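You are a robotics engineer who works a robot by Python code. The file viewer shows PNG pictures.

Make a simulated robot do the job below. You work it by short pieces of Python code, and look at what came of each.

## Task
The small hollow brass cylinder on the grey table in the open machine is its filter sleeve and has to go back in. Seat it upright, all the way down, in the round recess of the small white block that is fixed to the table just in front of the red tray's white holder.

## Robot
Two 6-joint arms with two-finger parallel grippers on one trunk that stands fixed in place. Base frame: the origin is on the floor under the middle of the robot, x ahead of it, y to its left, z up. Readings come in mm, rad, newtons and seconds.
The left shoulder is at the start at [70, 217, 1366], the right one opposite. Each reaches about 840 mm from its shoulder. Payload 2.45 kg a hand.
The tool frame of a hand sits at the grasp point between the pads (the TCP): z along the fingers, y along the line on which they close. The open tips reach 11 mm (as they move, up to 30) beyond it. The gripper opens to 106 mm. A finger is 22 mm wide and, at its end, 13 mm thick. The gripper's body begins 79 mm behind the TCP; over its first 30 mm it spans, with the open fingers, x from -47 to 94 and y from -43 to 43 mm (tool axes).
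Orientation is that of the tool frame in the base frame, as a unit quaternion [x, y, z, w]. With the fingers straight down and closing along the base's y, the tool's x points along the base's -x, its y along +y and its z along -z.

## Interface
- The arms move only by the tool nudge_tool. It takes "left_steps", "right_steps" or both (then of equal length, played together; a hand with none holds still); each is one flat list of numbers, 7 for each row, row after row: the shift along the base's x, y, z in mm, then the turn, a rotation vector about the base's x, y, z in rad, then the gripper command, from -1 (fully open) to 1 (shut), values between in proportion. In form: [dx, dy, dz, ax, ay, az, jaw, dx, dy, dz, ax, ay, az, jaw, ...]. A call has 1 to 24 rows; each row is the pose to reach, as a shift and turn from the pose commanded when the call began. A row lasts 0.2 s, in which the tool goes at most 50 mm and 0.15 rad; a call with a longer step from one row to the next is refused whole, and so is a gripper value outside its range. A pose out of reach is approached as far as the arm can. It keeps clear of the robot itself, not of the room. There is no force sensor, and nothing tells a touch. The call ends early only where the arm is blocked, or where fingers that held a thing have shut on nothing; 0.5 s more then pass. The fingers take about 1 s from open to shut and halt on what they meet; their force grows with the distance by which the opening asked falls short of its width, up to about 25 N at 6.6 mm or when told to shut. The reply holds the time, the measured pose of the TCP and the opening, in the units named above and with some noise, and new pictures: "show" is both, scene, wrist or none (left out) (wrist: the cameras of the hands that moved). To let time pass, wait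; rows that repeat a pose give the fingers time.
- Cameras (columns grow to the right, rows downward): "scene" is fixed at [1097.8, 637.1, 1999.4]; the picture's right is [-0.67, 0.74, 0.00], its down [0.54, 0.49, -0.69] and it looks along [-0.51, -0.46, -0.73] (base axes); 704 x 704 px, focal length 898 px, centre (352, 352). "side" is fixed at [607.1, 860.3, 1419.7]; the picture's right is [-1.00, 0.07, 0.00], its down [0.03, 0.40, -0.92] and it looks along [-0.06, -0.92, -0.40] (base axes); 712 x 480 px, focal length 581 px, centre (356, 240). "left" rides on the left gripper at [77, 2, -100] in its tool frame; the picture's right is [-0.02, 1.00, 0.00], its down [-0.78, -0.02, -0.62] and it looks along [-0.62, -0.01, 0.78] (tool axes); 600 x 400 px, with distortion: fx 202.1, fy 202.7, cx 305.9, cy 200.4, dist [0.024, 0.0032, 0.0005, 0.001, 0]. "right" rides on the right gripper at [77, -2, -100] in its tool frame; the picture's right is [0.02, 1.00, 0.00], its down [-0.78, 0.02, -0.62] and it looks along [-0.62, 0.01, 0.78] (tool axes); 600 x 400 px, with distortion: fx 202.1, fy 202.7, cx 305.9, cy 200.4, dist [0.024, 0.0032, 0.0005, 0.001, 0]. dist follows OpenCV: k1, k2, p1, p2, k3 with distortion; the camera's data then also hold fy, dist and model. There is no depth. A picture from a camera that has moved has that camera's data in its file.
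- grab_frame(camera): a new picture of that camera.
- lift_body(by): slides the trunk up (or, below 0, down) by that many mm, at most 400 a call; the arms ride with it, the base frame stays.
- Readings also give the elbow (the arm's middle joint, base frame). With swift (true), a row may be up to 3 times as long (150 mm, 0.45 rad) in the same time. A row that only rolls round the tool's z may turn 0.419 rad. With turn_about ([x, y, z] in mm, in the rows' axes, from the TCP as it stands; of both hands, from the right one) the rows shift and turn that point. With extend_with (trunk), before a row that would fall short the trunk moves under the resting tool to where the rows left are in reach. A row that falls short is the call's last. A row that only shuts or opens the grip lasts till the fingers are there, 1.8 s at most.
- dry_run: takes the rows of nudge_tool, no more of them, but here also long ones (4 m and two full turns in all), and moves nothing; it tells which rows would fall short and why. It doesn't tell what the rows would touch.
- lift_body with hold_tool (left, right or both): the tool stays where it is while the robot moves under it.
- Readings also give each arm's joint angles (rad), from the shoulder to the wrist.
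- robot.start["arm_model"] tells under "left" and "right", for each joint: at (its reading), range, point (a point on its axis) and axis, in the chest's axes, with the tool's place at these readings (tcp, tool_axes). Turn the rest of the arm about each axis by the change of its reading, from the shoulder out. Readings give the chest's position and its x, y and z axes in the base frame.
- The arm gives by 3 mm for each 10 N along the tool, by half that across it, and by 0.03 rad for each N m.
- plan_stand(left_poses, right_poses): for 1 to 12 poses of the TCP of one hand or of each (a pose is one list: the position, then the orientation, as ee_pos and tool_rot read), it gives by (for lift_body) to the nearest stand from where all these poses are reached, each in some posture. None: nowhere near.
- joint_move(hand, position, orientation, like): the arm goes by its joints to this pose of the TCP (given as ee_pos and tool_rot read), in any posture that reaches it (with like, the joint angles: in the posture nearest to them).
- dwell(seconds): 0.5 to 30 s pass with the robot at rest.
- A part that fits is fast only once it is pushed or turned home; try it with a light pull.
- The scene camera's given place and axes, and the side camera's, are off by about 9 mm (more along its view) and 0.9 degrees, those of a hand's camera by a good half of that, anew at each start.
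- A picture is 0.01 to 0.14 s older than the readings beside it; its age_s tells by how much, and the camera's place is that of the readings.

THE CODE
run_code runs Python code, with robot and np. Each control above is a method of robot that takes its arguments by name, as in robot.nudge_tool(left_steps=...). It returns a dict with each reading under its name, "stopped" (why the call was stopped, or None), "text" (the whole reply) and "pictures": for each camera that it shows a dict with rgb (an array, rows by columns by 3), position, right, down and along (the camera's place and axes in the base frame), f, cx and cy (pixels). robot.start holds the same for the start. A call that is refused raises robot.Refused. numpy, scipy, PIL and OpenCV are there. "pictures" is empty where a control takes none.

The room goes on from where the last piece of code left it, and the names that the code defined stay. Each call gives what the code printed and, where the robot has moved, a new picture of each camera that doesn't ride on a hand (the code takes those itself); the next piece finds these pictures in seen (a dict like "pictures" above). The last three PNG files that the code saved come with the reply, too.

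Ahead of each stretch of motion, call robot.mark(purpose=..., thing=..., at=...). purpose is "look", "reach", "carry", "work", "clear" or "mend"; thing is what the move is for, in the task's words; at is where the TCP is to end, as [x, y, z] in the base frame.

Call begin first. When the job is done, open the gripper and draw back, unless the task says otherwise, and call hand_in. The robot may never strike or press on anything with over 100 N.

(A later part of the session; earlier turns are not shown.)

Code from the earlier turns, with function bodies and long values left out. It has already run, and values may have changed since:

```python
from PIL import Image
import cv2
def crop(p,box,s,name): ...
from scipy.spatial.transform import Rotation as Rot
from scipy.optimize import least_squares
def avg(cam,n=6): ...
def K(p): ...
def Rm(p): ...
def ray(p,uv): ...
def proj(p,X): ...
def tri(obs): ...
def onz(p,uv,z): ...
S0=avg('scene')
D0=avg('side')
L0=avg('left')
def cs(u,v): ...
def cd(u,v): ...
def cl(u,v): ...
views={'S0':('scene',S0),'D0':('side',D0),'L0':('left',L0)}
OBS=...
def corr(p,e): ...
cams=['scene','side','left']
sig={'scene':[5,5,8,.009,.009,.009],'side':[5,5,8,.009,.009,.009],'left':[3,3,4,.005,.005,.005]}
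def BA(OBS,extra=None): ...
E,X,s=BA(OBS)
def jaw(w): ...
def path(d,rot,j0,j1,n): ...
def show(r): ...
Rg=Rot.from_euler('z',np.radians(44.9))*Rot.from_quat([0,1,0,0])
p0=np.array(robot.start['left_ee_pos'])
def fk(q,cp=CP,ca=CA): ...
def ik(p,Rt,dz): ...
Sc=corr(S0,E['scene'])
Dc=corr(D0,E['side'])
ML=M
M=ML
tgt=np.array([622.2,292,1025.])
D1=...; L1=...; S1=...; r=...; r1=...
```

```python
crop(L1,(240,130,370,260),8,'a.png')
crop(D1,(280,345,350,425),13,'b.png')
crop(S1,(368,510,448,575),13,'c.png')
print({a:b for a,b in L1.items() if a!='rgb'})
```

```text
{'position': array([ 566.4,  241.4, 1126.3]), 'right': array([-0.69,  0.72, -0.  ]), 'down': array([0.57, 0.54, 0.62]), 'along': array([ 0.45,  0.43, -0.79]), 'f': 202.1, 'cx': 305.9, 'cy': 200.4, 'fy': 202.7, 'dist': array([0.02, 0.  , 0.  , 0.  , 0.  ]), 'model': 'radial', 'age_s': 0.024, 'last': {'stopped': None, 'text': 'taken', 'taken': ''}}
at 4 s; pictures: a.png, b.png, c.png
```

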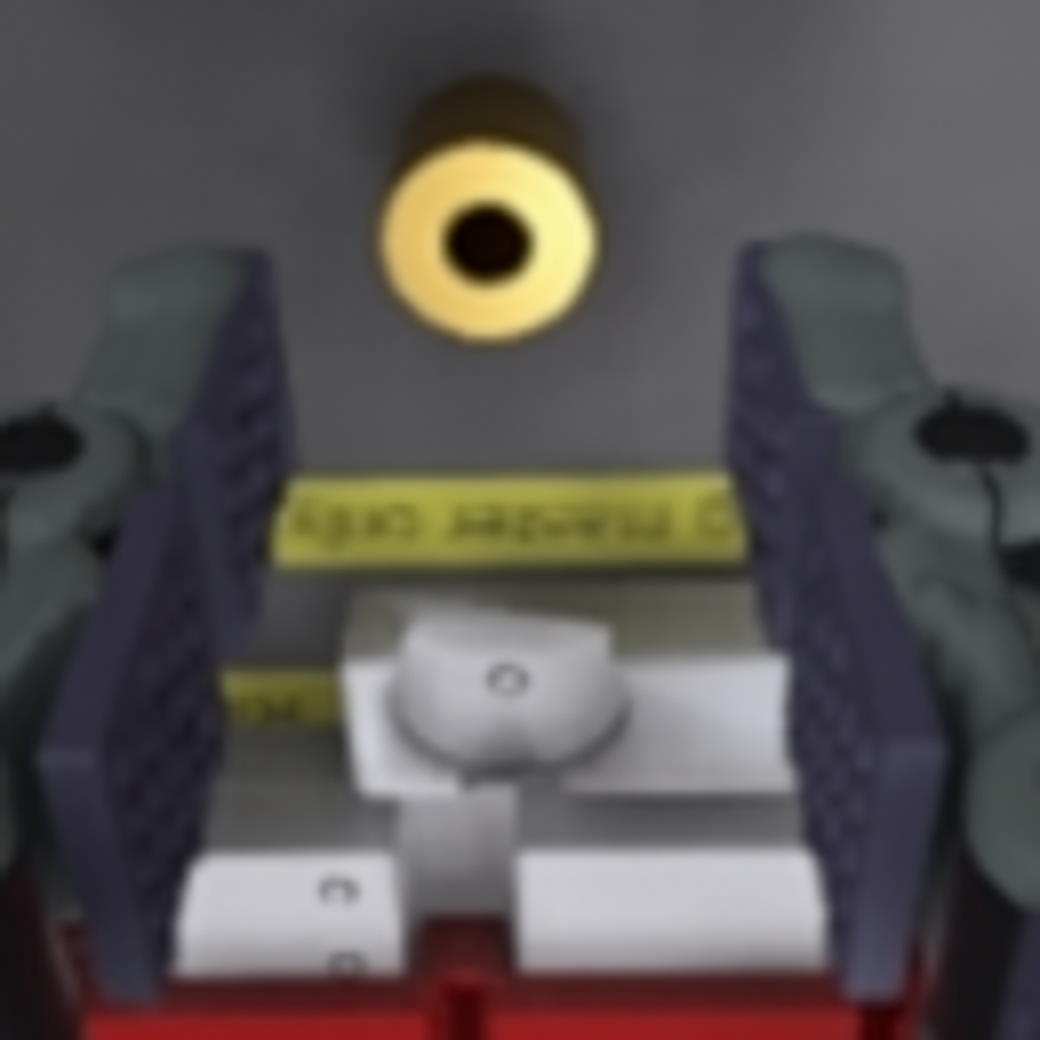

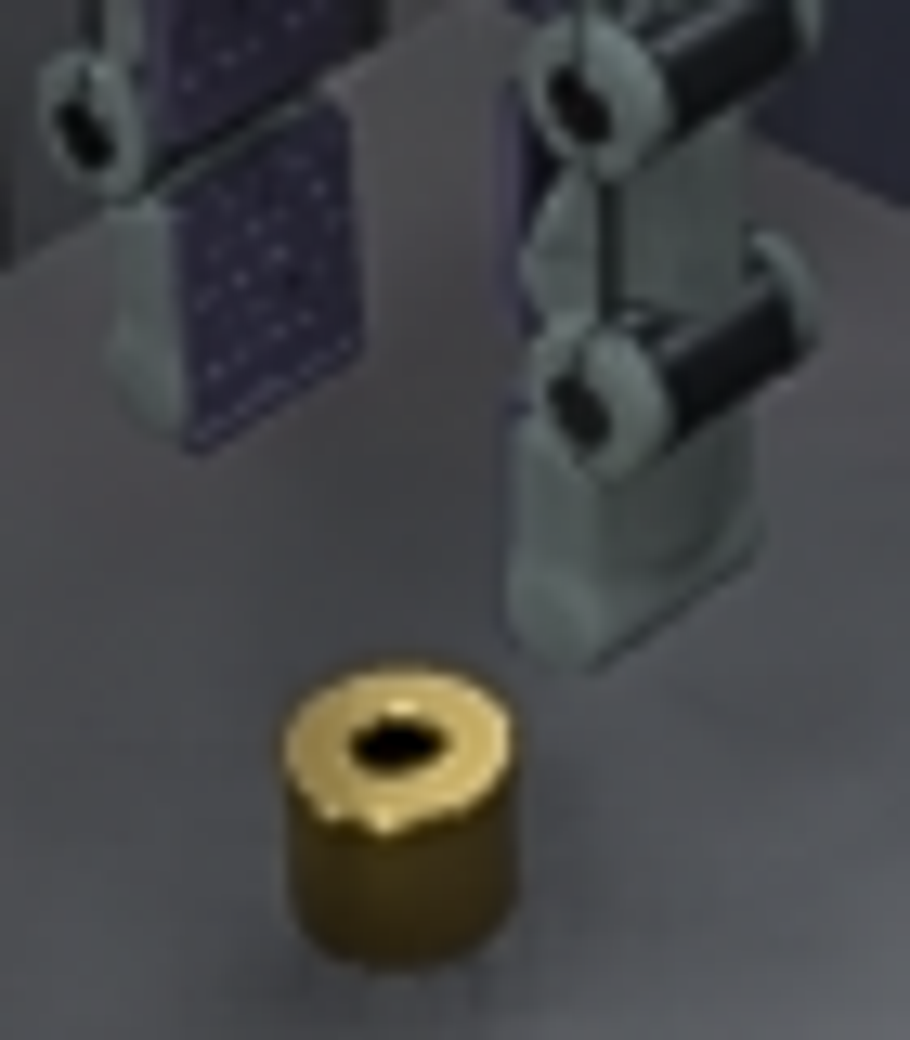

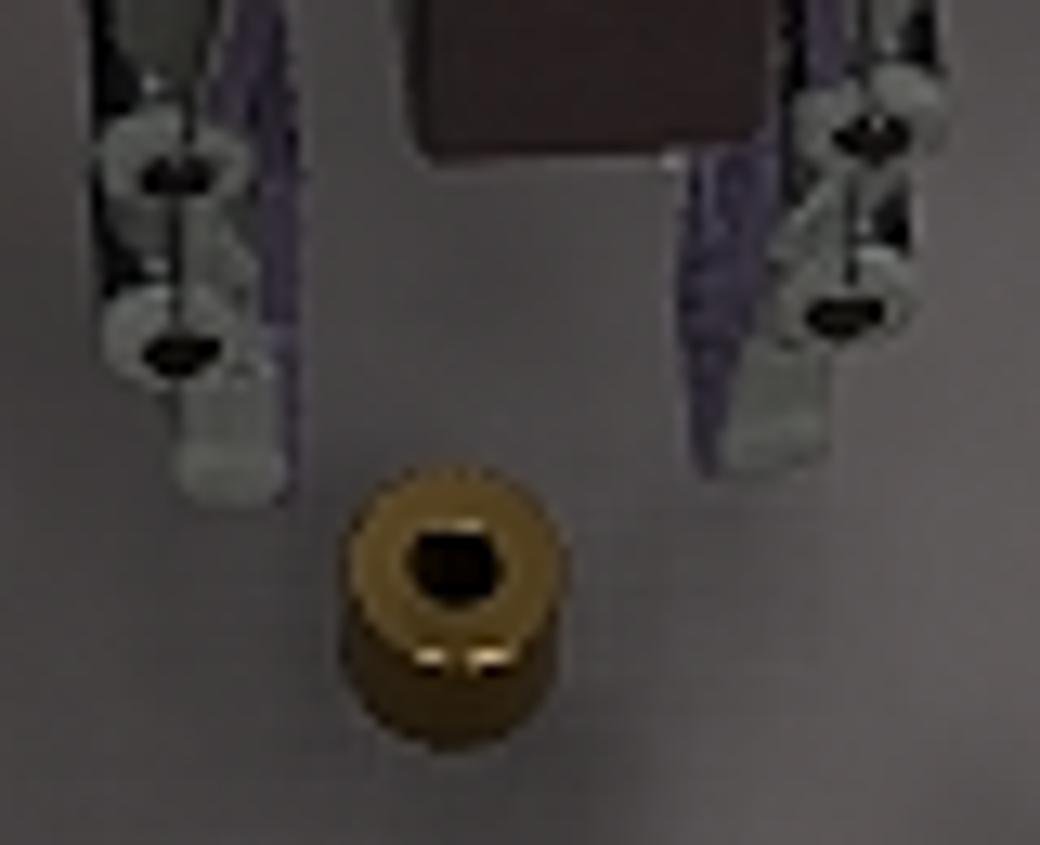

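```python
views.update({'S1':('scene',S1),'D1':('side',D1),'L1':('left',L1)})
def c_(o,s,u,v,h=0): return np.array([o[0]+u/s-h,o[1]+v/s-h])
l1=lambda u,v:c_((240,130),8,u,v,.5); d1=lambda u,v:c_((280,345),13,u,v); s1=lambda u,v:c_((368,510),13,u,v)
OBS2=OBS+[('top','L1',l1(488.5,242),.25),('rs','L1',l1(507,680),.25),('hs','L1',l1(339,890),.3),('hs','S0',cs(219,822),.3),('hs','D0',cd(49,424),.3),
 ('h2','L1',l1(517,852),.4),('h2','S0',cs(416,768),.4),('h2','D0',cd(228,495),.5),
 ('h3','L1',l1(396,853),.4),('h3','S0',cs(279,777),.4),('h3','D0',cd(134,432),.4)]
FO=[('cap',-1,-1,'S1',s1(181,355),.3),('cap2',-1,-1,'S1',s1(175,177),.3),('cap',-1,1,'S1',s1(846,316),.3),('cap2',-1,1,'S1',s1(871,136),.3),
('cap',-1,-1,'D1',d1(84,131),.3),('cap',-1,1,'D1',d1(580,409),.3),('cap2',-1,1,'D1',d1(580,107),.3),
('pad',-1,-1,'D1',d1(203,457),.5),('pad',1,-1,'D1',d1(366,360),.5),
('cap',1,-1,'L1',l1(27,444),.4),('cap',1,1,'L1',l1(972,435),.3),('cap2',1,-1,'L1',np.array([444,459])/2-.5,.6),('cap2',1,1,'L1',np.array([761,455])/2-.5,.6),
('pad',1,-1,'L1',l1(271,251),.5),('pad',-1,-1,'L1',l1(297,455),1.5),('pad',1,1,'L1',l1(738,243),.5),('pad',-1,1,'L1',l1(725,450),1.5)]
# tool pose from the hand camera's nominal data
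def toolpose(r): return np.array(r['left_ee_pos']),Rot.from_quat(r['left_tool_rot']).as_matrix()
T1,RT1=toolpose(r1)
print('cam in tool',RT1.T@(L1['position']-T1), Rot.from_quat(robot.start['left_tool_rot']).inv().apply(L0['position']-p0))
def BA2(OBS,FO,poses):
    names=sorted({o[0] for o in OBS}); hv=[v for v in views if v[0]=='L']
    x0=[np.zeros(18),[14,30,0,14,30,-25,11,19,25],np.zeros(6*len(hv))]; o=27+6*len(hv)
    for n in names: x0.append(tri([(views[v][1],uv) for k,v,uv,s in OBS if k==n])[0])
    x0=np.concatenate(x0)
    def un(x):
        E={c:x[6*i:6*i+6]*sig[c] for i,c in enumerate(cams)}
        V={v:corr(p,E[c]) for v,(c,p) in views.items()}; V0=dict(V)
        for i,v in enumerate(hv): V[v]=corr(V[v],x[27+6*i:33+6*i]*[.3,.3,.3,.001,.001,.001])
        return E,{n:x[o+3*i:o+3+3*i] for i,n in enumerate(names)},dict(cap=x[18:21],cap2=x[21:24],pad=x[24:27]),V,V0
    def f(x):
        E,X,F,V,V0=un(x)
        r=[(proj(V[v],X[k])[0]-uv)/s for k,v,uv,s in OBS]
        r+=[(proj(V0[v],poses[v[1:]][0]+poses[v[1:]][1]@(F[k]*[a,b,1]))[0]-uv)/s for k,a,b,v,uv,s in FO]
        r+=[x[:18],x[27:o],np.array([X[k][2]-X['lA'][2] for k in ['lB','lC','lD']])/.2]
        return np.concatenate(r)
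    s=least_squares(f,x0); sd=np.sqrt(np.diag(np.linalg.inv(s.jac.T@s.jac)))
    E,X,F,V,V0=un(s.x)
    print('cost',2*s.cost,len(s.fun)-len(x0))
    for c in cams: print(c,E[c][:3],np.degrees(E[c][3:]))
    print(F,sd[18:27])
    for i,n in enumerate(names): print(n,X[n],sd[o+3*i:o+3+3*i])
    return E,X,F,V,s
poses={'1':(T1,RT1)}
E,X,F,V,s=BA2(OBS2,FO,poses)
print(s.fun)
print('sleeve top in tool',RT1.T@(X['top']-T1),'rs',RT1.T@(X['rs']-T1))
a=onz(V['L1'],l1(380,242),X['top'][2]);b=onz(V['L1'],l1(598,242),X['top'][2]);print('dia',np.linalg.norm(a-b))
```

```text
cam in tool [  74.6     2.94 -101.1 ] [  76.31    1.95 -100.54]
cost 30.67972701766645 68
scene [0.15 0.77 5.02] [ 0.96 -0.01 -0.83]
side [-1.97 -6.26 -2.88] [-0.37  0.1  -0.  ]
left [0.48 0.58 4.24] [-0.11 -0.23  0.29]
{'cap': array([12.22, 31.18, -9.1 ]), 'cap2': array([ 12.02,  32.12, -40.26]), 'pad': array([10.31, 19.15, 22.02])} [0.37 0.21 3.13 0.45 0.24 3.06 0.29 0.25 3.22]
bc [632.07 366.75 973.49] [0.36 0.53 3.24]
bs [647.07 367.21 974.91] [0.38 0.54 3.23]
h2 [682.59 351.79 982.24] [0.51 0.57 3.22]
h3 [693.94 340.52 982.04] [0.53 0.54 3.22]
hc [653.74 381.13 982.46] [0.4  0.6  3.21]
hs [703.52 339.19 982.85] [0.53 0.5  3.2 ]
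lA [681.38 293.74 958.51] [0.44 0.41 3.28]
lB [690.87 303.25 958.45] [0.48 0.44 3.29]
lC [608.04 367.14 958.53] [0.37 0.54 3.28]
lD [617.18 376.46 958.52] [0.38 0.57 3.28]
rs [671.45 338.98 967.93] [0.41 0.46 3.25]
top [625.02 292.41 975.54] [0.26 0.3  3.26]
[ 0.57  0.48  0.99 -0.11 -0.06  0.53 -0.24  0.32  0.03 -0.29 -0.01  0.14
  0.49 -0.14  0.29  0.1  -0.24  0.4   0.21  0.1  -0.18  0.21 -0.32 -0.2
 -0.31 -0.18 -0.43 -0.57  0.59 -0.35 -1.18  1.   -0.02 -0.31  0.33 -0.61
 -0.32  0.12 -0.32 -0.04  0.12 -0.32  1.49 -0.34 -0.07 -0.12 -0.53  0.4
 -0.09 -0.2   0.02  0.19  0.02  0.09 -0.27 -0.12  0.36 -0.18 -0.09 -0.28
  0.48 -0.08 -0.42 -0.18  0.68  0.27 -1.04 -0.42 -0.01  0.56 -0.3   0.14
  0.16 -0.34 -0.01  0.36 -0.17 -0.25 -0.03 -0.29 -0.69  0.03  0.42  0.08
  0.03  0.85 -0.26 -0.12  0.17 -0.65  0.33  0.71  0.05 -0.04 -0.39  0.95
  0.19 -0.49  0.05 -0.47 -0.13 -0.14 -0.    0.07  0.07  0.43  0.32  0.26
 -0.02  0.35  0.03  0.15  0.63  1.86 -0.02 -1.61 -0.39 -1.25 -0.36 -0.72
  0.2  -0.01  0.16  0.19  1.06 -0.37 -0.8   1.03 -0.18  0.2   0.14 -0.01
  0.09 -0.02  0.19 -0.37 -0.05 -0.23 -0.2   0.07 -0.31  0.06  0.01]
sleeve top in tool [-2.92 -2.34 49.66] rs [-68.69  -2.15  57.27]
dia 21.86818185150477
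at 4 s; pictures: none, as the robot has not moved
```

```python
# finger linkage from the hand camera
def tool_onx(p,T,RT,uv,x):
    o=RT.T@(p['position']-T); d=RT.T@ray(p,uv); return o+d*(x-o[0])/d[0]
for nm,uv in [('pivL',(345,768)),('pivR',(848,765)),('c2L',(444,459)),('c2R',(761,455)),('open c2L',(203,543)),('open c2R',(1004,540))]:
    print(nm,tool_onx(V['L1'],T1,RT1,np.array(uv)/2-.5,12.1))
for nm,uv in [('open padL',(423,355)),('open padR',(790,350))]:
    print(nm,tool_onx(V['L1'],T1,RT1,np.array(uv)/2-.5,10.3))
ua=X['lC']-X['lA']; ua[2]=0; ua/=np.linalg.norm(ua); un_=np.array([ua[1],-ua[0],0]); print(ua,un_)
def rect(p,c,z,half=30,s=8,circ=(11,15.5)):
    g=(np.arange(2*half*s)+.5)/s-half; A,B=np.meshgrid(g,g)
    Pw=np.array([c[0],c[1],z])+A.reshape(-1,1)*ua+B.reshape(-1,1)*un_
    uv=proj(p,Pw).reshape(A.shape+(2,)).astype(np.float32)-(0 if 'dist' in p else .5)
    im=cv2.remap(p['rgb'],uv[...,0],uv[...,1],cv2.INTER_CUBIC)
    for rr in circ:
        for t in np.arange(0,6.28,.15): cv2.circle(im,(int(half*s+rr*s*np.cos(t)),int(half*s+rr*s*np.sin(t))),1,(0,200,255),-1)
    return im
Image.fromarray(np.vstack([np.hstack([rect(V[v],X['rs'],z) for v in ['S0','D0','L1']]) for z in [967.5,974]])).save('a.png')
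Image.fromarray(np.vstack([np.hstack([rect(V[v],X['top'],z,circ=(11,)) for v in ['S0','D0','L1']]) for z in [958.2,975.5]])).save('b.png')
```

```text
pivL [ 12.1  -27.19 -86.76]
pivR [ 12.1   27.97 -86.67]
c2L [ 12.1  -32.02 -40.33]
c2R [ 12.1   32.23 -40.21]
open c2L [ 12.1  -65.43 -58.46]
open c2R [ 12.1   64.93 -59.24]
open padL [ 10.3  -52.98   3.17]
open padR [10.3  53.16  3.01]
[-0.71  0.71  0.  ] [0.71 0.71 0.  ]
at 4 s; pictures: a.png, b.png
```

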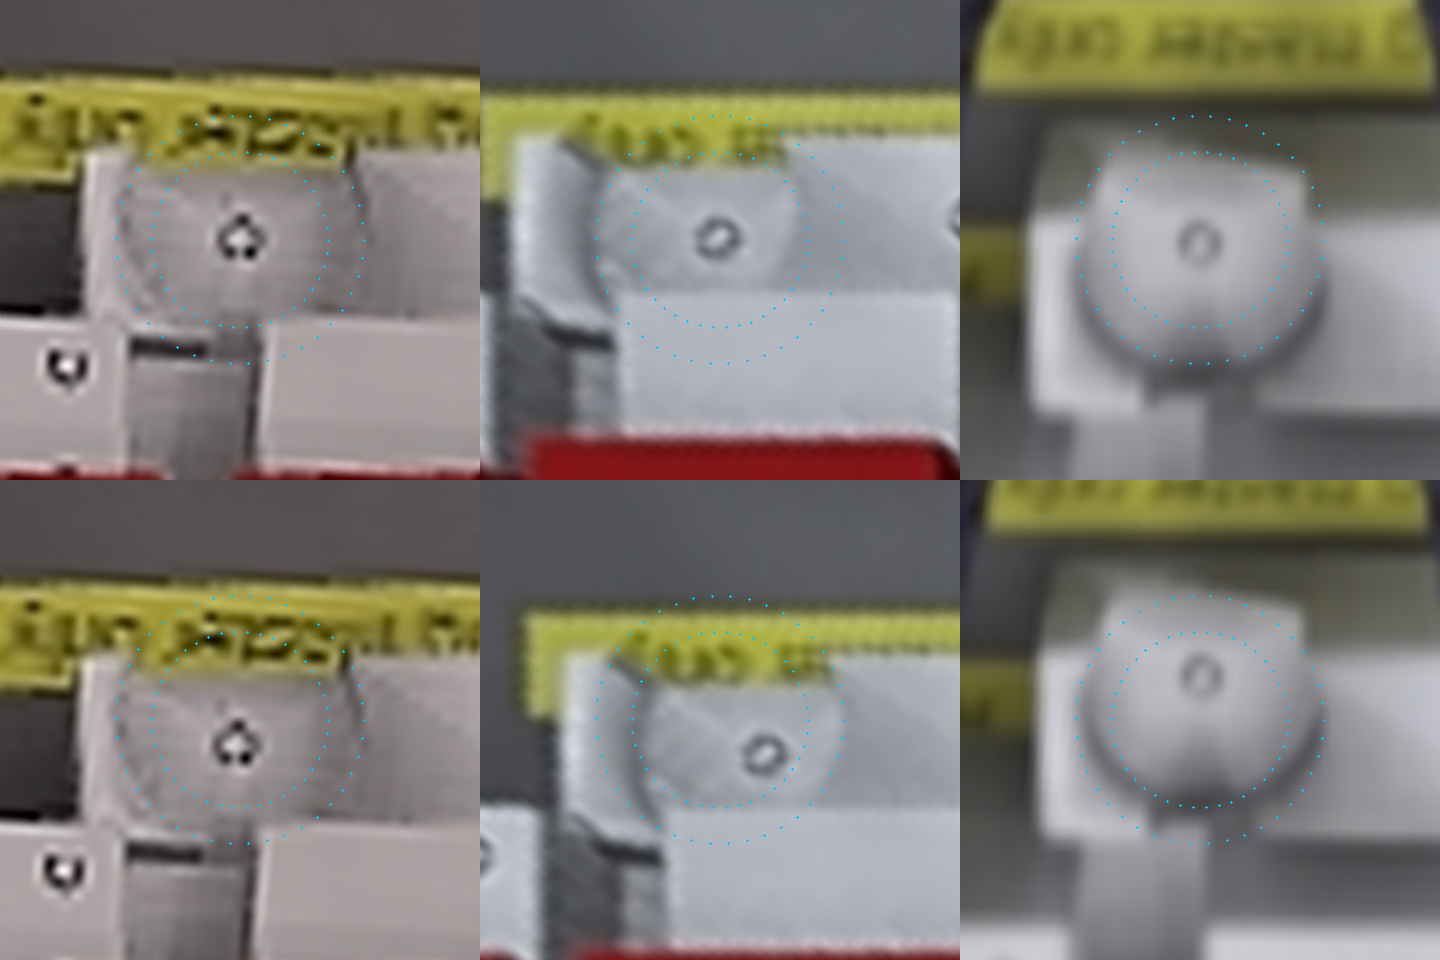

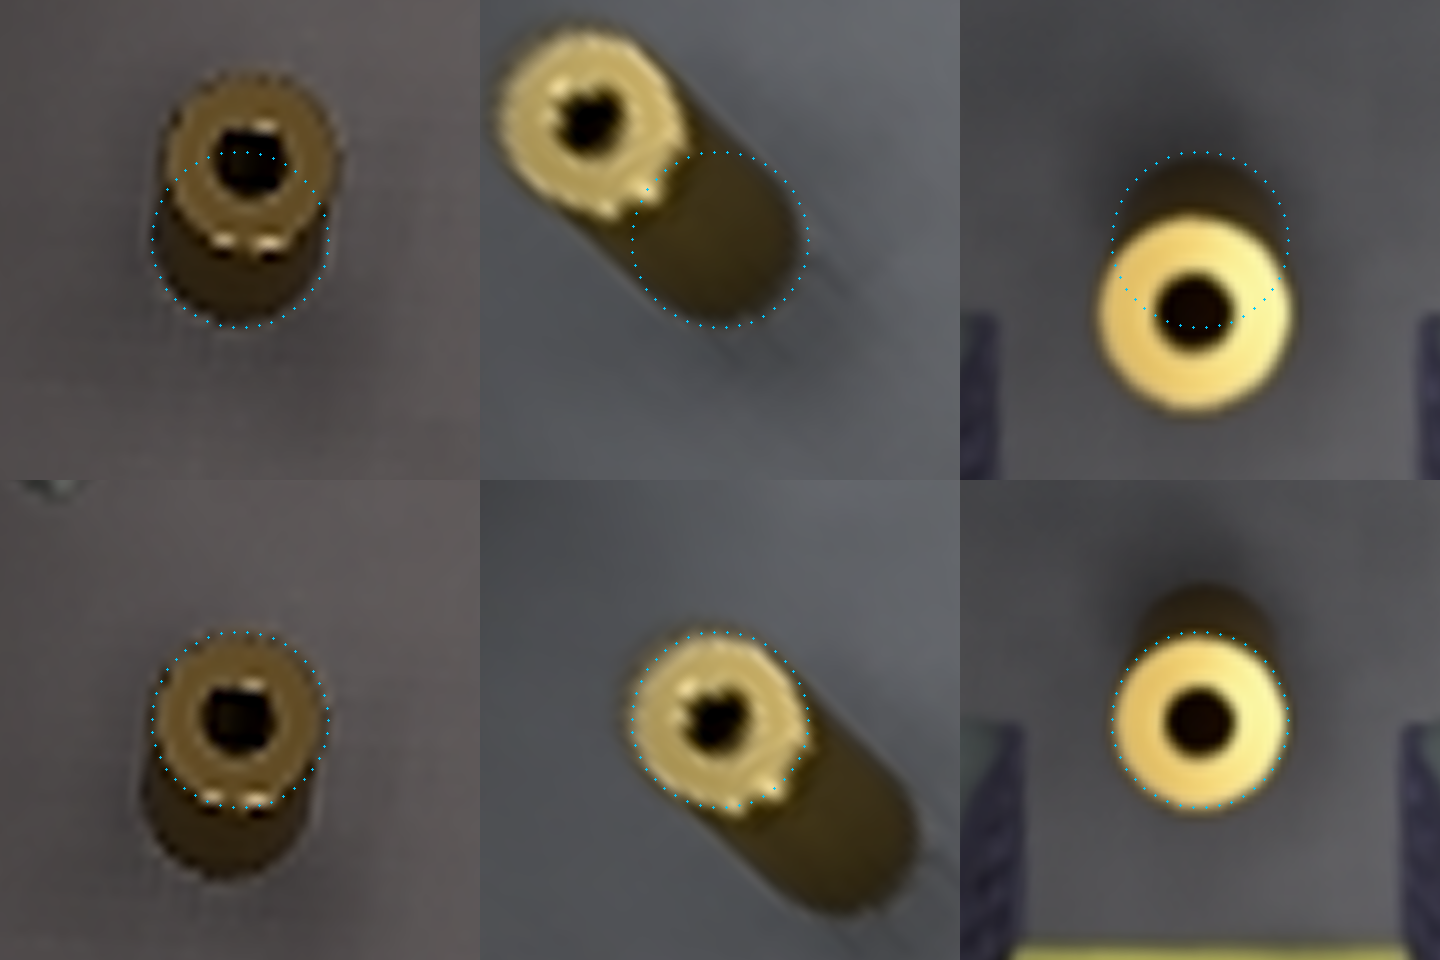

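```python
d=np.array([X['top'][0]-T1[0],X['top'][1]-T1[1],-34.7])
robot.mark(purpose='reach',thing='brass filter sleeve',at=[float(v) for v in (T1+d).round(1)])
rows=[]
for a,b in [(.5,.25),(.9,.58),(1,.85),(1,1)]: rows+=[d[0]*a,d[1]*a,d[2]*b,0,0,0,jaw(38)]
r2=robot.nudge_tool(left_steps=[float(v) for v in rows]); show(r2)
S2=avg('scene',4);D2=avg('side',4);L2=avg('left',4)
crop(L2,(240,130,370,260),8,'a.png')
crop(D2,(280,355,350,435),13,'b.png')
crop(S2,(364,515,444,580),13,'c.png')
print(L2['position']-L1['position'])
```

```text
{'stopped': None, 'clock': 5.6, 'left_ee_pos': [625.2, 293.8, 990.2], 'left_tool_rot': [-0.382, 0.924, 0.0, 0.0], 'left_width': 38.2, 'left_joint angles': [0.845, 0.162, 0.0, 1.059, 0.117, -1.908, 0.7], 'left_elbow': [307.2, 266.0, 1130.9], "left joints allow a turn about the tool's z of": [3.665, -2.269], 'chest position': [4.0, -0.7, 1302.6]}
[  4.   -0.4 -35. ]
at 6 s; pictures: scene, side, a.png, b.png, c.png
```

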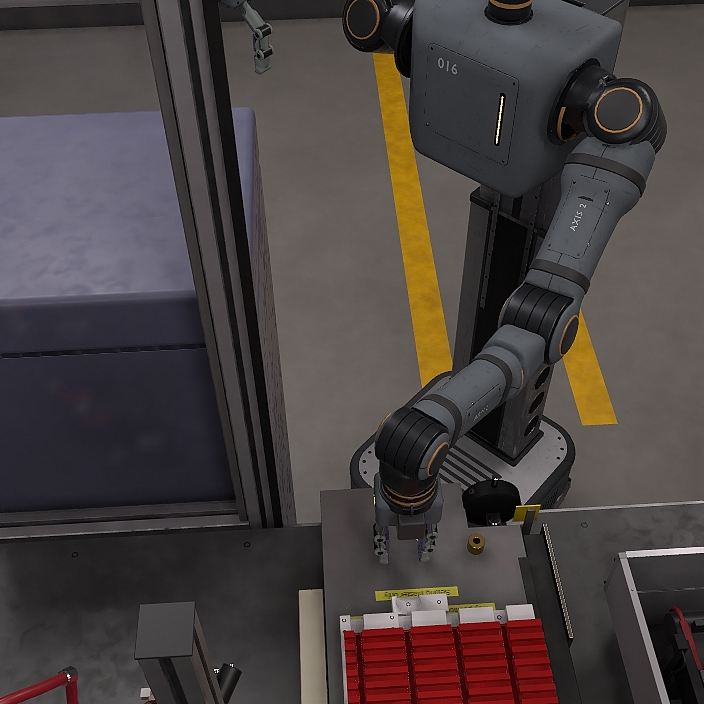

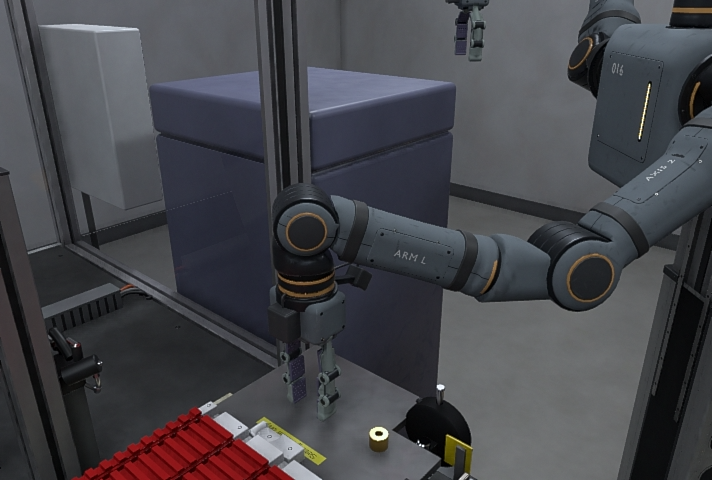

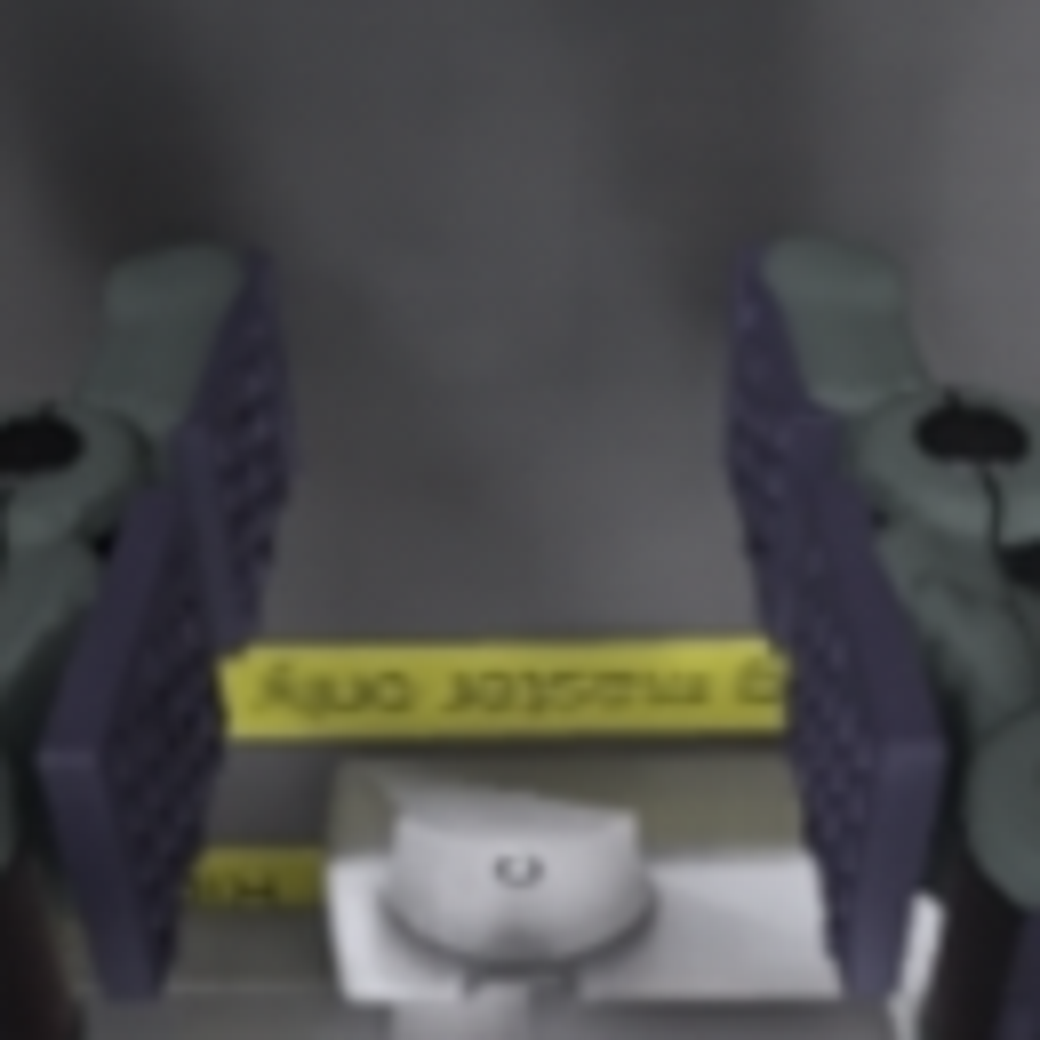

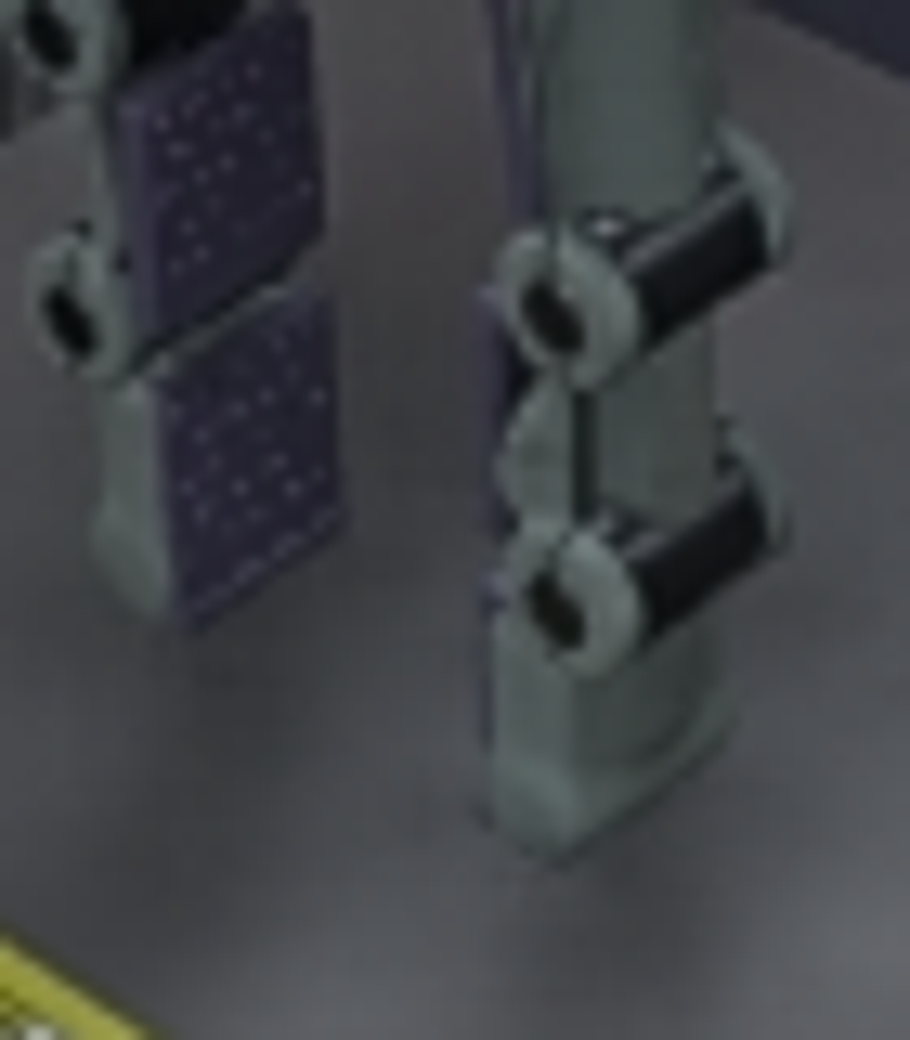

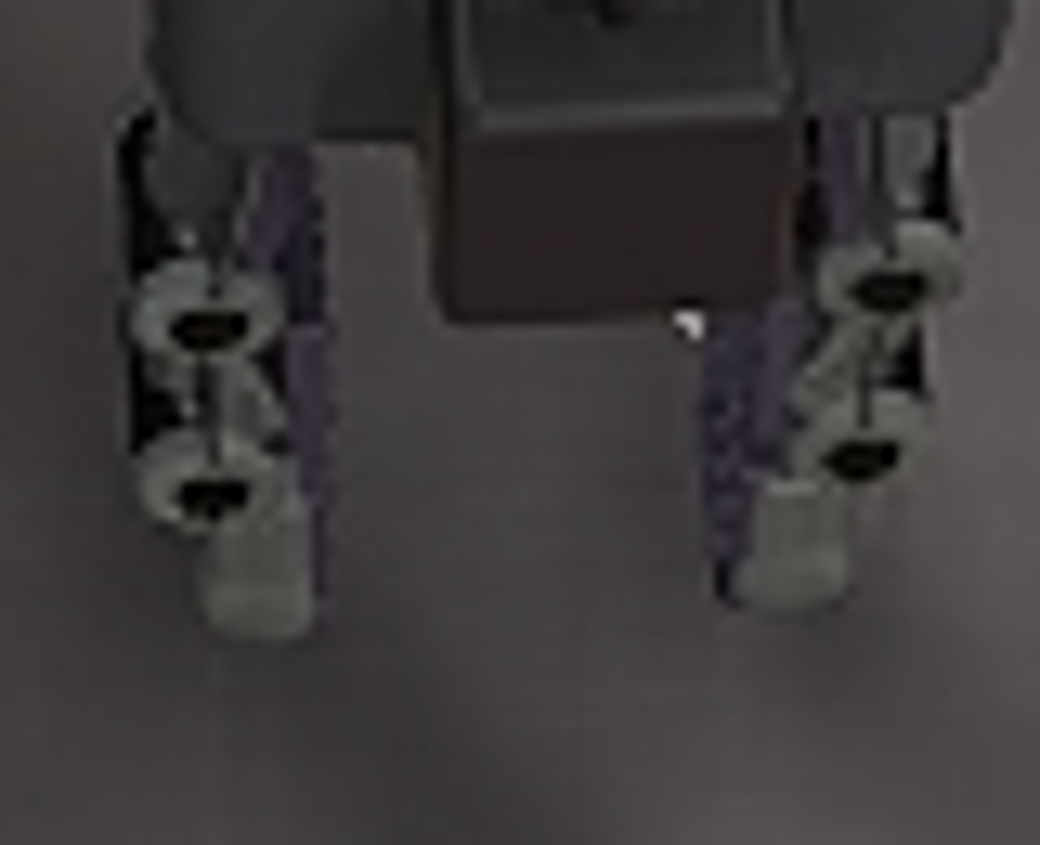

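```python
S2b=avg('scene',4);D2b=avg('side',4);L2b=avg('left',4)
print([np.abs(a['rgb'].astype(int)-b['rgb']).max() for a,b in [(S2,S2b),(D2,D2b),(L2,L2b)]])
crop(L2b,(0,0,600,400),2,'a.png')
crop(D2b,(355,375,485,480),8,'b.png')
crop(S2b,(445,470,555,570),9,'c.png')
```

```text
[np.int64(3), np.int64(3), np.int64(4)]
at 6 s; pictures: a.png, b.png, c.png
```

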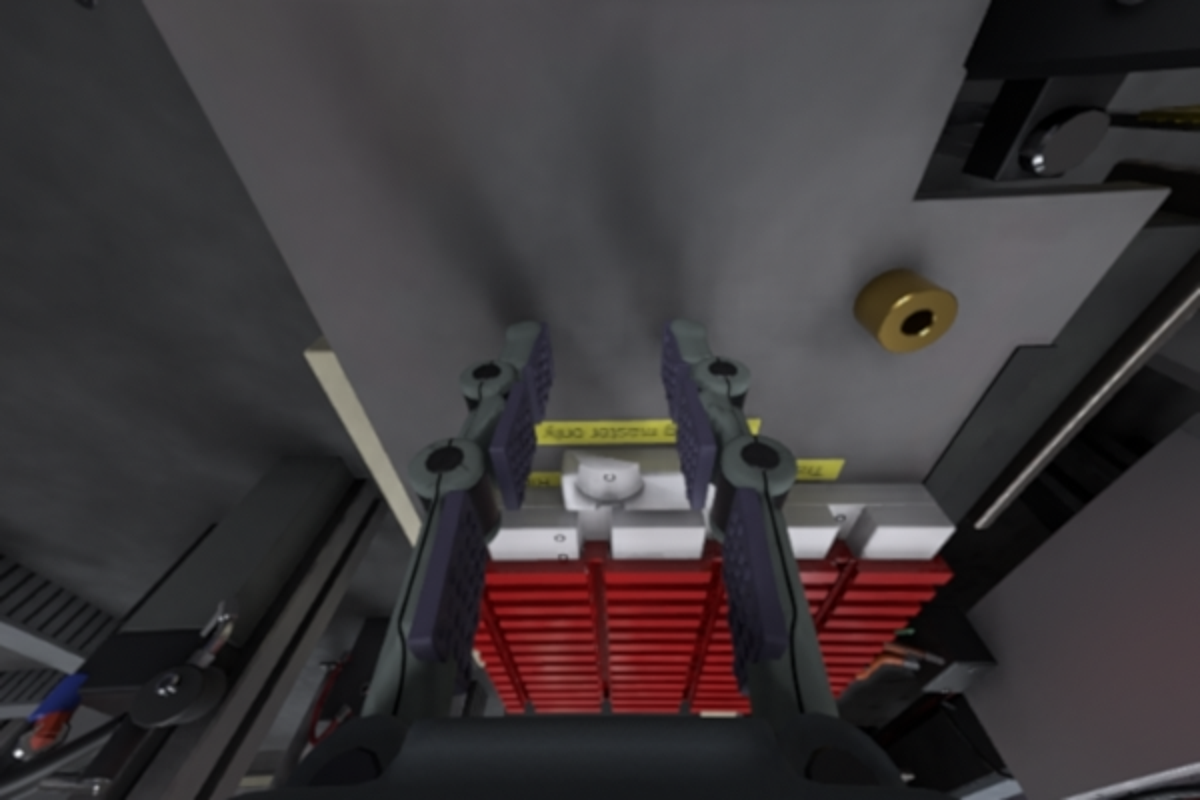

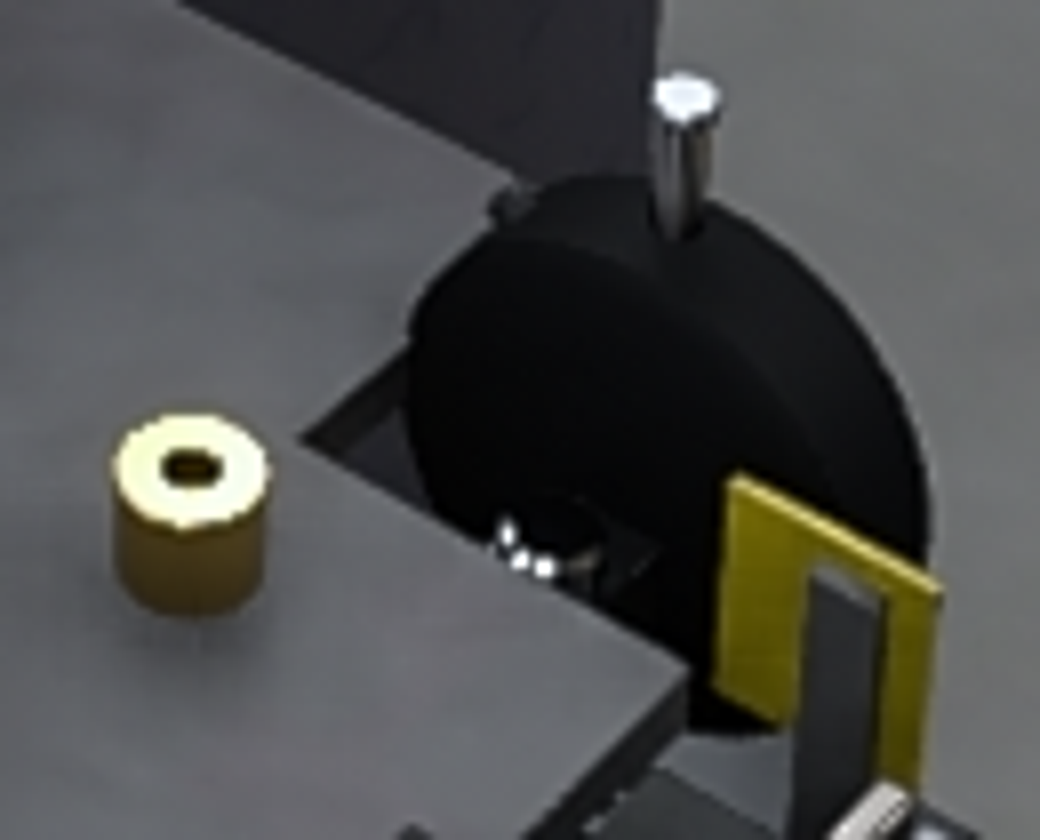

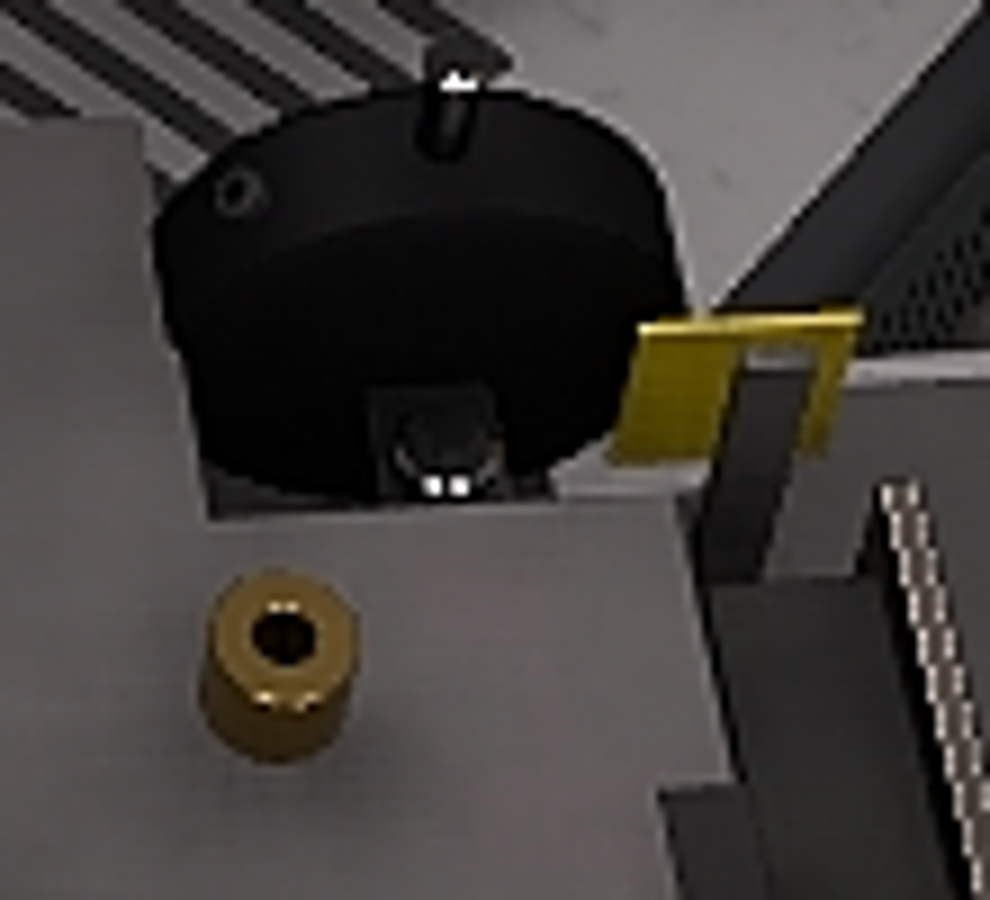

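```python
crop(L2b,(415,90,495,185),11,'a.png')
views.update({'S2':('scene',S2),'D2':('side',D2),'L2':('left',L2)})
d2=lambda u,v:c_((280,355),13,u,v); s2=lambda u,v:c_((364,515),13,u,v)
d2b=lambda u,v:c_((355,375),8,u,v); s2b=lambda u,v:c_((445,470),9,u,v)
OBS3=OBS2+[('rs','L2',l1(518,871),.25),('hs','L2',np.array([560,538])/2-.5,.5),
('top2','S2',s2b(284,637),.3),('top2','D2',d2b(192,469),.3),('top2','L2',np.array([917.5,322])/2-.5,.5),
('nc','S2',s2b(210,520),.4),('nc','D2',d2b(297,440),.4),('nc','L2',np.array([913,200])/2-.5,.7),('nc','L1',np.array([850,187])/2-.5,.7)]
FO3=FO+[('cap',-1,-1,'S2',s2(213,497),.3),('cap2',-1,-1,'S2',s2(209,329),.3),('cap',-1,1,'S2',s2(863,459),.3),('cap2',-1,1,'S2',s2(889,290),.3),
('cap',-1,-1,'D2',d2(70,321),.3),('cap',-1,1,'D2',d2(558,609),.3),('cap2',-1,1,'D2',d2(553,315),.3),('pad',-1,-1,'D2',d2(188,636),.5),('pad',1,-1,'D2',d2(349,535),.6)]
CT=np.array([76.6,2,-100.4])
def tp(L,r):
    RT=Rot.from_quat(r['left_tool_rot']).as_matrix(); return L['position']-RT@CT,RT
poses={'1':tp(L1,r1),'2':tp(L2,r2)}; print(poses['1'][0],poses['2'][0])
E,X,F,V,s=BA2(OBS3,FO3,poses)
print(np.abs(s.fun).max())
print('pin',tri([(V['S2'],s2b(458,80)),(V['D2'],d2b(686,96))]))
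print('ysign',tri([(V['S2'],s2b(641,326)),(V['D2'],d2b(734,480))]),tri([(V['S2'],s2b(862,316)),(V['D2'],d2b(938,596))]))
CP2=np.array(r2['chest position'])
print(fk(r2['left_joint angles'],CP2)[0])
for dz in [-63,-50,-40,-30,-20,0]:
    for z in [990,1000,1010]:
        w=np.array([X['top2'][0]-3,X['top2'][1],z+2]); print(dz,w,*ik(w,Rg,dz))
```

```text
[ 622.05  294.07 1025.9 ] [626.05 293.67 990.9 ]
cost 87.75390014994579 98
scene [ 5.84 -2.58 -2.84] [ 1.22  0.25 -1.07]
side [-0.01 -5.48 -8.12] [-0.14  0.23 -0.38]
left [1.76 0.07 7.33] [-0.2  -0.08  0.33]
{'cap': array([12.13, 31.53, -4.56]), 'cap2': array([ 11.96,  32.42, -36.15]), 'pad': array([10.34, 19.38, 26.75])} [0.29 0.17 2.93 0.35 0.18 2.89 0.25 0.24 2.99]
bc [633.83 368.82 968.92] [0.3  0.42 2.97]
bs [648.93 369.24 970.4 ] [0.32 0.43 2.97]
h2 [684.67 353.7  978.01] [0.45 0.48 2.97]
h3 [696.12 342.31 977.86] [0.45 0.46 2.97]
hc [655.64 383.22 978.03] [0.34 0.47 2.95]
hs [705.8  340.89 978.71] [0.44 0.4  2.95]
lA [683.56 295.08 953.8 ] [0.36 0.35 2.99]
lB [693.13 304.64 953.76] [0.39 0.37 3.  ]
lC [609.64 369.32 953.77] [0.31 0.42 2.99]
lD [618.86 378.68 953.77] [0.32 0.44 2.99]
nc [531.6  328.94 952.82] [0.47 0.43 3.05]
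rs [673.54 340.76 963.47] [0.33 0.36 2.97]
top [626.66 293.96 970.96] [0.22 0.24 2.98]
top2 [549.85 353.73 970.61] [0.41 0.44 2.99]
2.566536655875401
pin (array([ 477.64,  328.48, 1009.91]), [array([ 0.28, -1.01]), array([-0.86,  0.72])])
ysign (array([474.62, 363.32, 972.53]), [array([-0.16,  0.41]), array([ 0.44, -0.43])]) (array([451.68, 386.91, 972.12]), [array([-0.19,  0.49]), array([ 0.54, -0.5 ])])
[622.32 293.98 992.31]
-63 [546.85 353.73 992.  ] [ 0.57  0.39  1.45  0.37 -2.01  0.74] 6.067238314402105
-63 [ 546.85  353.73 1002.  ] [ 0.57  0.41  1.47  0.4  -2.01  0.75] 11.05729608580192
-63 [ 546.85  353.73 1012.  ] [ 0.57  0.42  1.49  0.42 -2.01  0.76] 15.891335967930326
-50 [546.85 353.73 992.  ] [ 0.57  0.38  1.43  0.35 -2.    0.73] 3.60286663055921e-09
-50 [ 546.85  353.73 1002.  ] [ 0.57  0.39  1.44  0.37 -2.01  0.73] 4.540807841118894
-50 [ 546.85  353.73 1012.  ] [ 0.57  0.4   1.46  0.39 -2.01  0.74] 9.57635730953793
-40 [546.85 353.73 992.  ] [ 0.56  0.37  1.41  0.34 -1.98  0.72] 2.84672231175317e-13
-40 [ 546.85  353.73 1002.  ] [ 0.57  0.38  1.43  0.35 -2.    0.73] 3.60286663055921e-09
-40 [ 546.85  353.73 1012.  ] [ 0.57  0.39  1.44  0.37 -2.01  0.73] 4.540807841118894
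-30 [546.85 353.73 992.  ] [ 0.54  0.37  1.4   0.34 -1.96  0.72] 1.95932188741822e-13
-30 [ 546.85  353.73 1002.  ] [ 0.56  0.37  1.41  0.34 -1.98  0.72] 2.84672231175317e-13
-30 [ 546.85  353.73 1012.  ] [ 0.57  0.38  1.43  0.35 -2.    0.73] 3.60286663055921e-09
-20 [546.85 353.73 992.  ] [ 0.53  0.36  1.39  0.33 -1.93  0.71] 2.7683257822380473e-13
-20 [ 546.85  353.73 1002.  ] [ 0.54  0.37  1.4   0.34 -1.96  0.72] 1.95932188741822e-13
-20 [ 546.85  353.73 1012.  ] [ 0.56  0.37  1.41  0.34 -1.98  0.72] 2.84672231175317e-13
0 [546.85 353.73 992.  ] [ 0.52  0.35  1.35  0.32 -1.88  0.7 ] 1.9215528770161817e-13
0 [ 546.85  353.73 1002.  ] [ 0.52  0.36  1.37  0.33 -1.91  0.71] 4.873003719024176e-13
0 [ 546.85  353.73 1012.  ] [ 0.53  0.36  1.39  0.33 -1.93  0.71] 5.972671030844652e-13
at 6 s; pictures: a.png
```

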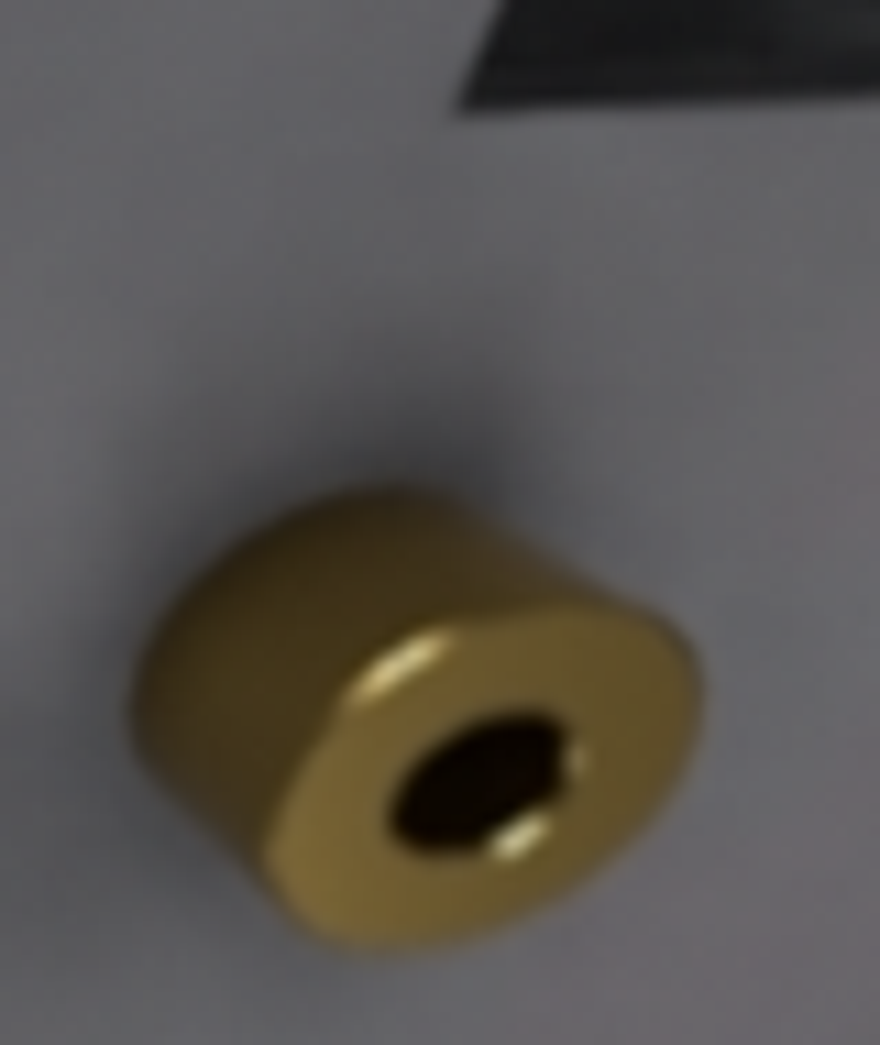

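```python
T2=poses['2'][0]
G=np.array([X['top2'][0],X['top2'][1],T2[2]-0.3])
robot.mark(purpose='mend',thing='brass filter sleeve',at=[float(v) for v in G.round(1)])
r=robot.lift_body(by=35); show(r)
Lx=robot.grab_frame(camera='left')['pictures']['left']; Tx=tp(Lx,r)[0]; print(Tx)
d=np.array([G[0]-T2[0],G[1]-T2[1],-35.3])
rows=[]
for a,z in [(.12,-1),(.38,-5),(.66,-11),(.88,-15),(.99,-18),(1,-25),(1,-32),(1,-35.3)]: rows+=[d[0]*a,d[1]*a,z,0,0,0,jaw(38)]
rows=[float(v) for v in rows]
t=robot.dry_run(left_steps=rows)['text']; print(t)
if 'every row' in t and abs(Tx[2]-T2[2]-35)<2.5:
    r3=robot.nudge_tool(left_steps=rows); show(r3)
    S3=avg('scene',4);D3=avg('side',4);L3=avg('left',4)
    crop(L3,(240,130,370,260),8,'a.png')
    crop(D3,(345,385,415,465),13,'b.png')
    crop(S3,(438,503,518,568),13,'c.png')
    print(tp(L3,r3)[0])
```

```text
{'stopped': None, 'clock': 6.8, 'left_ee_pos': [625.9, 294.6, 1025.3], 'left_tool_rot': [-0.382, 0.924, 0.001, 0.0], 'left_width': 38.2, 'left_joint angles': [0.848, 0.164, 0.0, 1.061, 0.117, -1.911, 0.7], 'left_elbow': [309.0, 266.4, 1165.7], 'chest position': [4.2, -0.2, 1335.3]}
[ 626.07  295.36 1025.16]
every row is in reach
{'stopped': None, 'clock': 8.8, 'left_ee_pos': [547.5, 353.5, 990.2], 'left_tool_rot': [-0.382, 0.924, 0.0, 0.0], 'left_width': 38.2, 'left_joint angles': [0.543, 0.372, 0.0, 1.405, 0.346, -1.957, 0.719], 'left_elbow': [238.7, 326.7, 1111.2], "left joints allow a turn about the tool's z of": [3.665, -2.269], 'chest position': [2.5, 0.1, 1335.0]}
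[549.05 354.27 990.5 ]
at 9 s; pictures: scene, side, a.png, b.png, c.png
```

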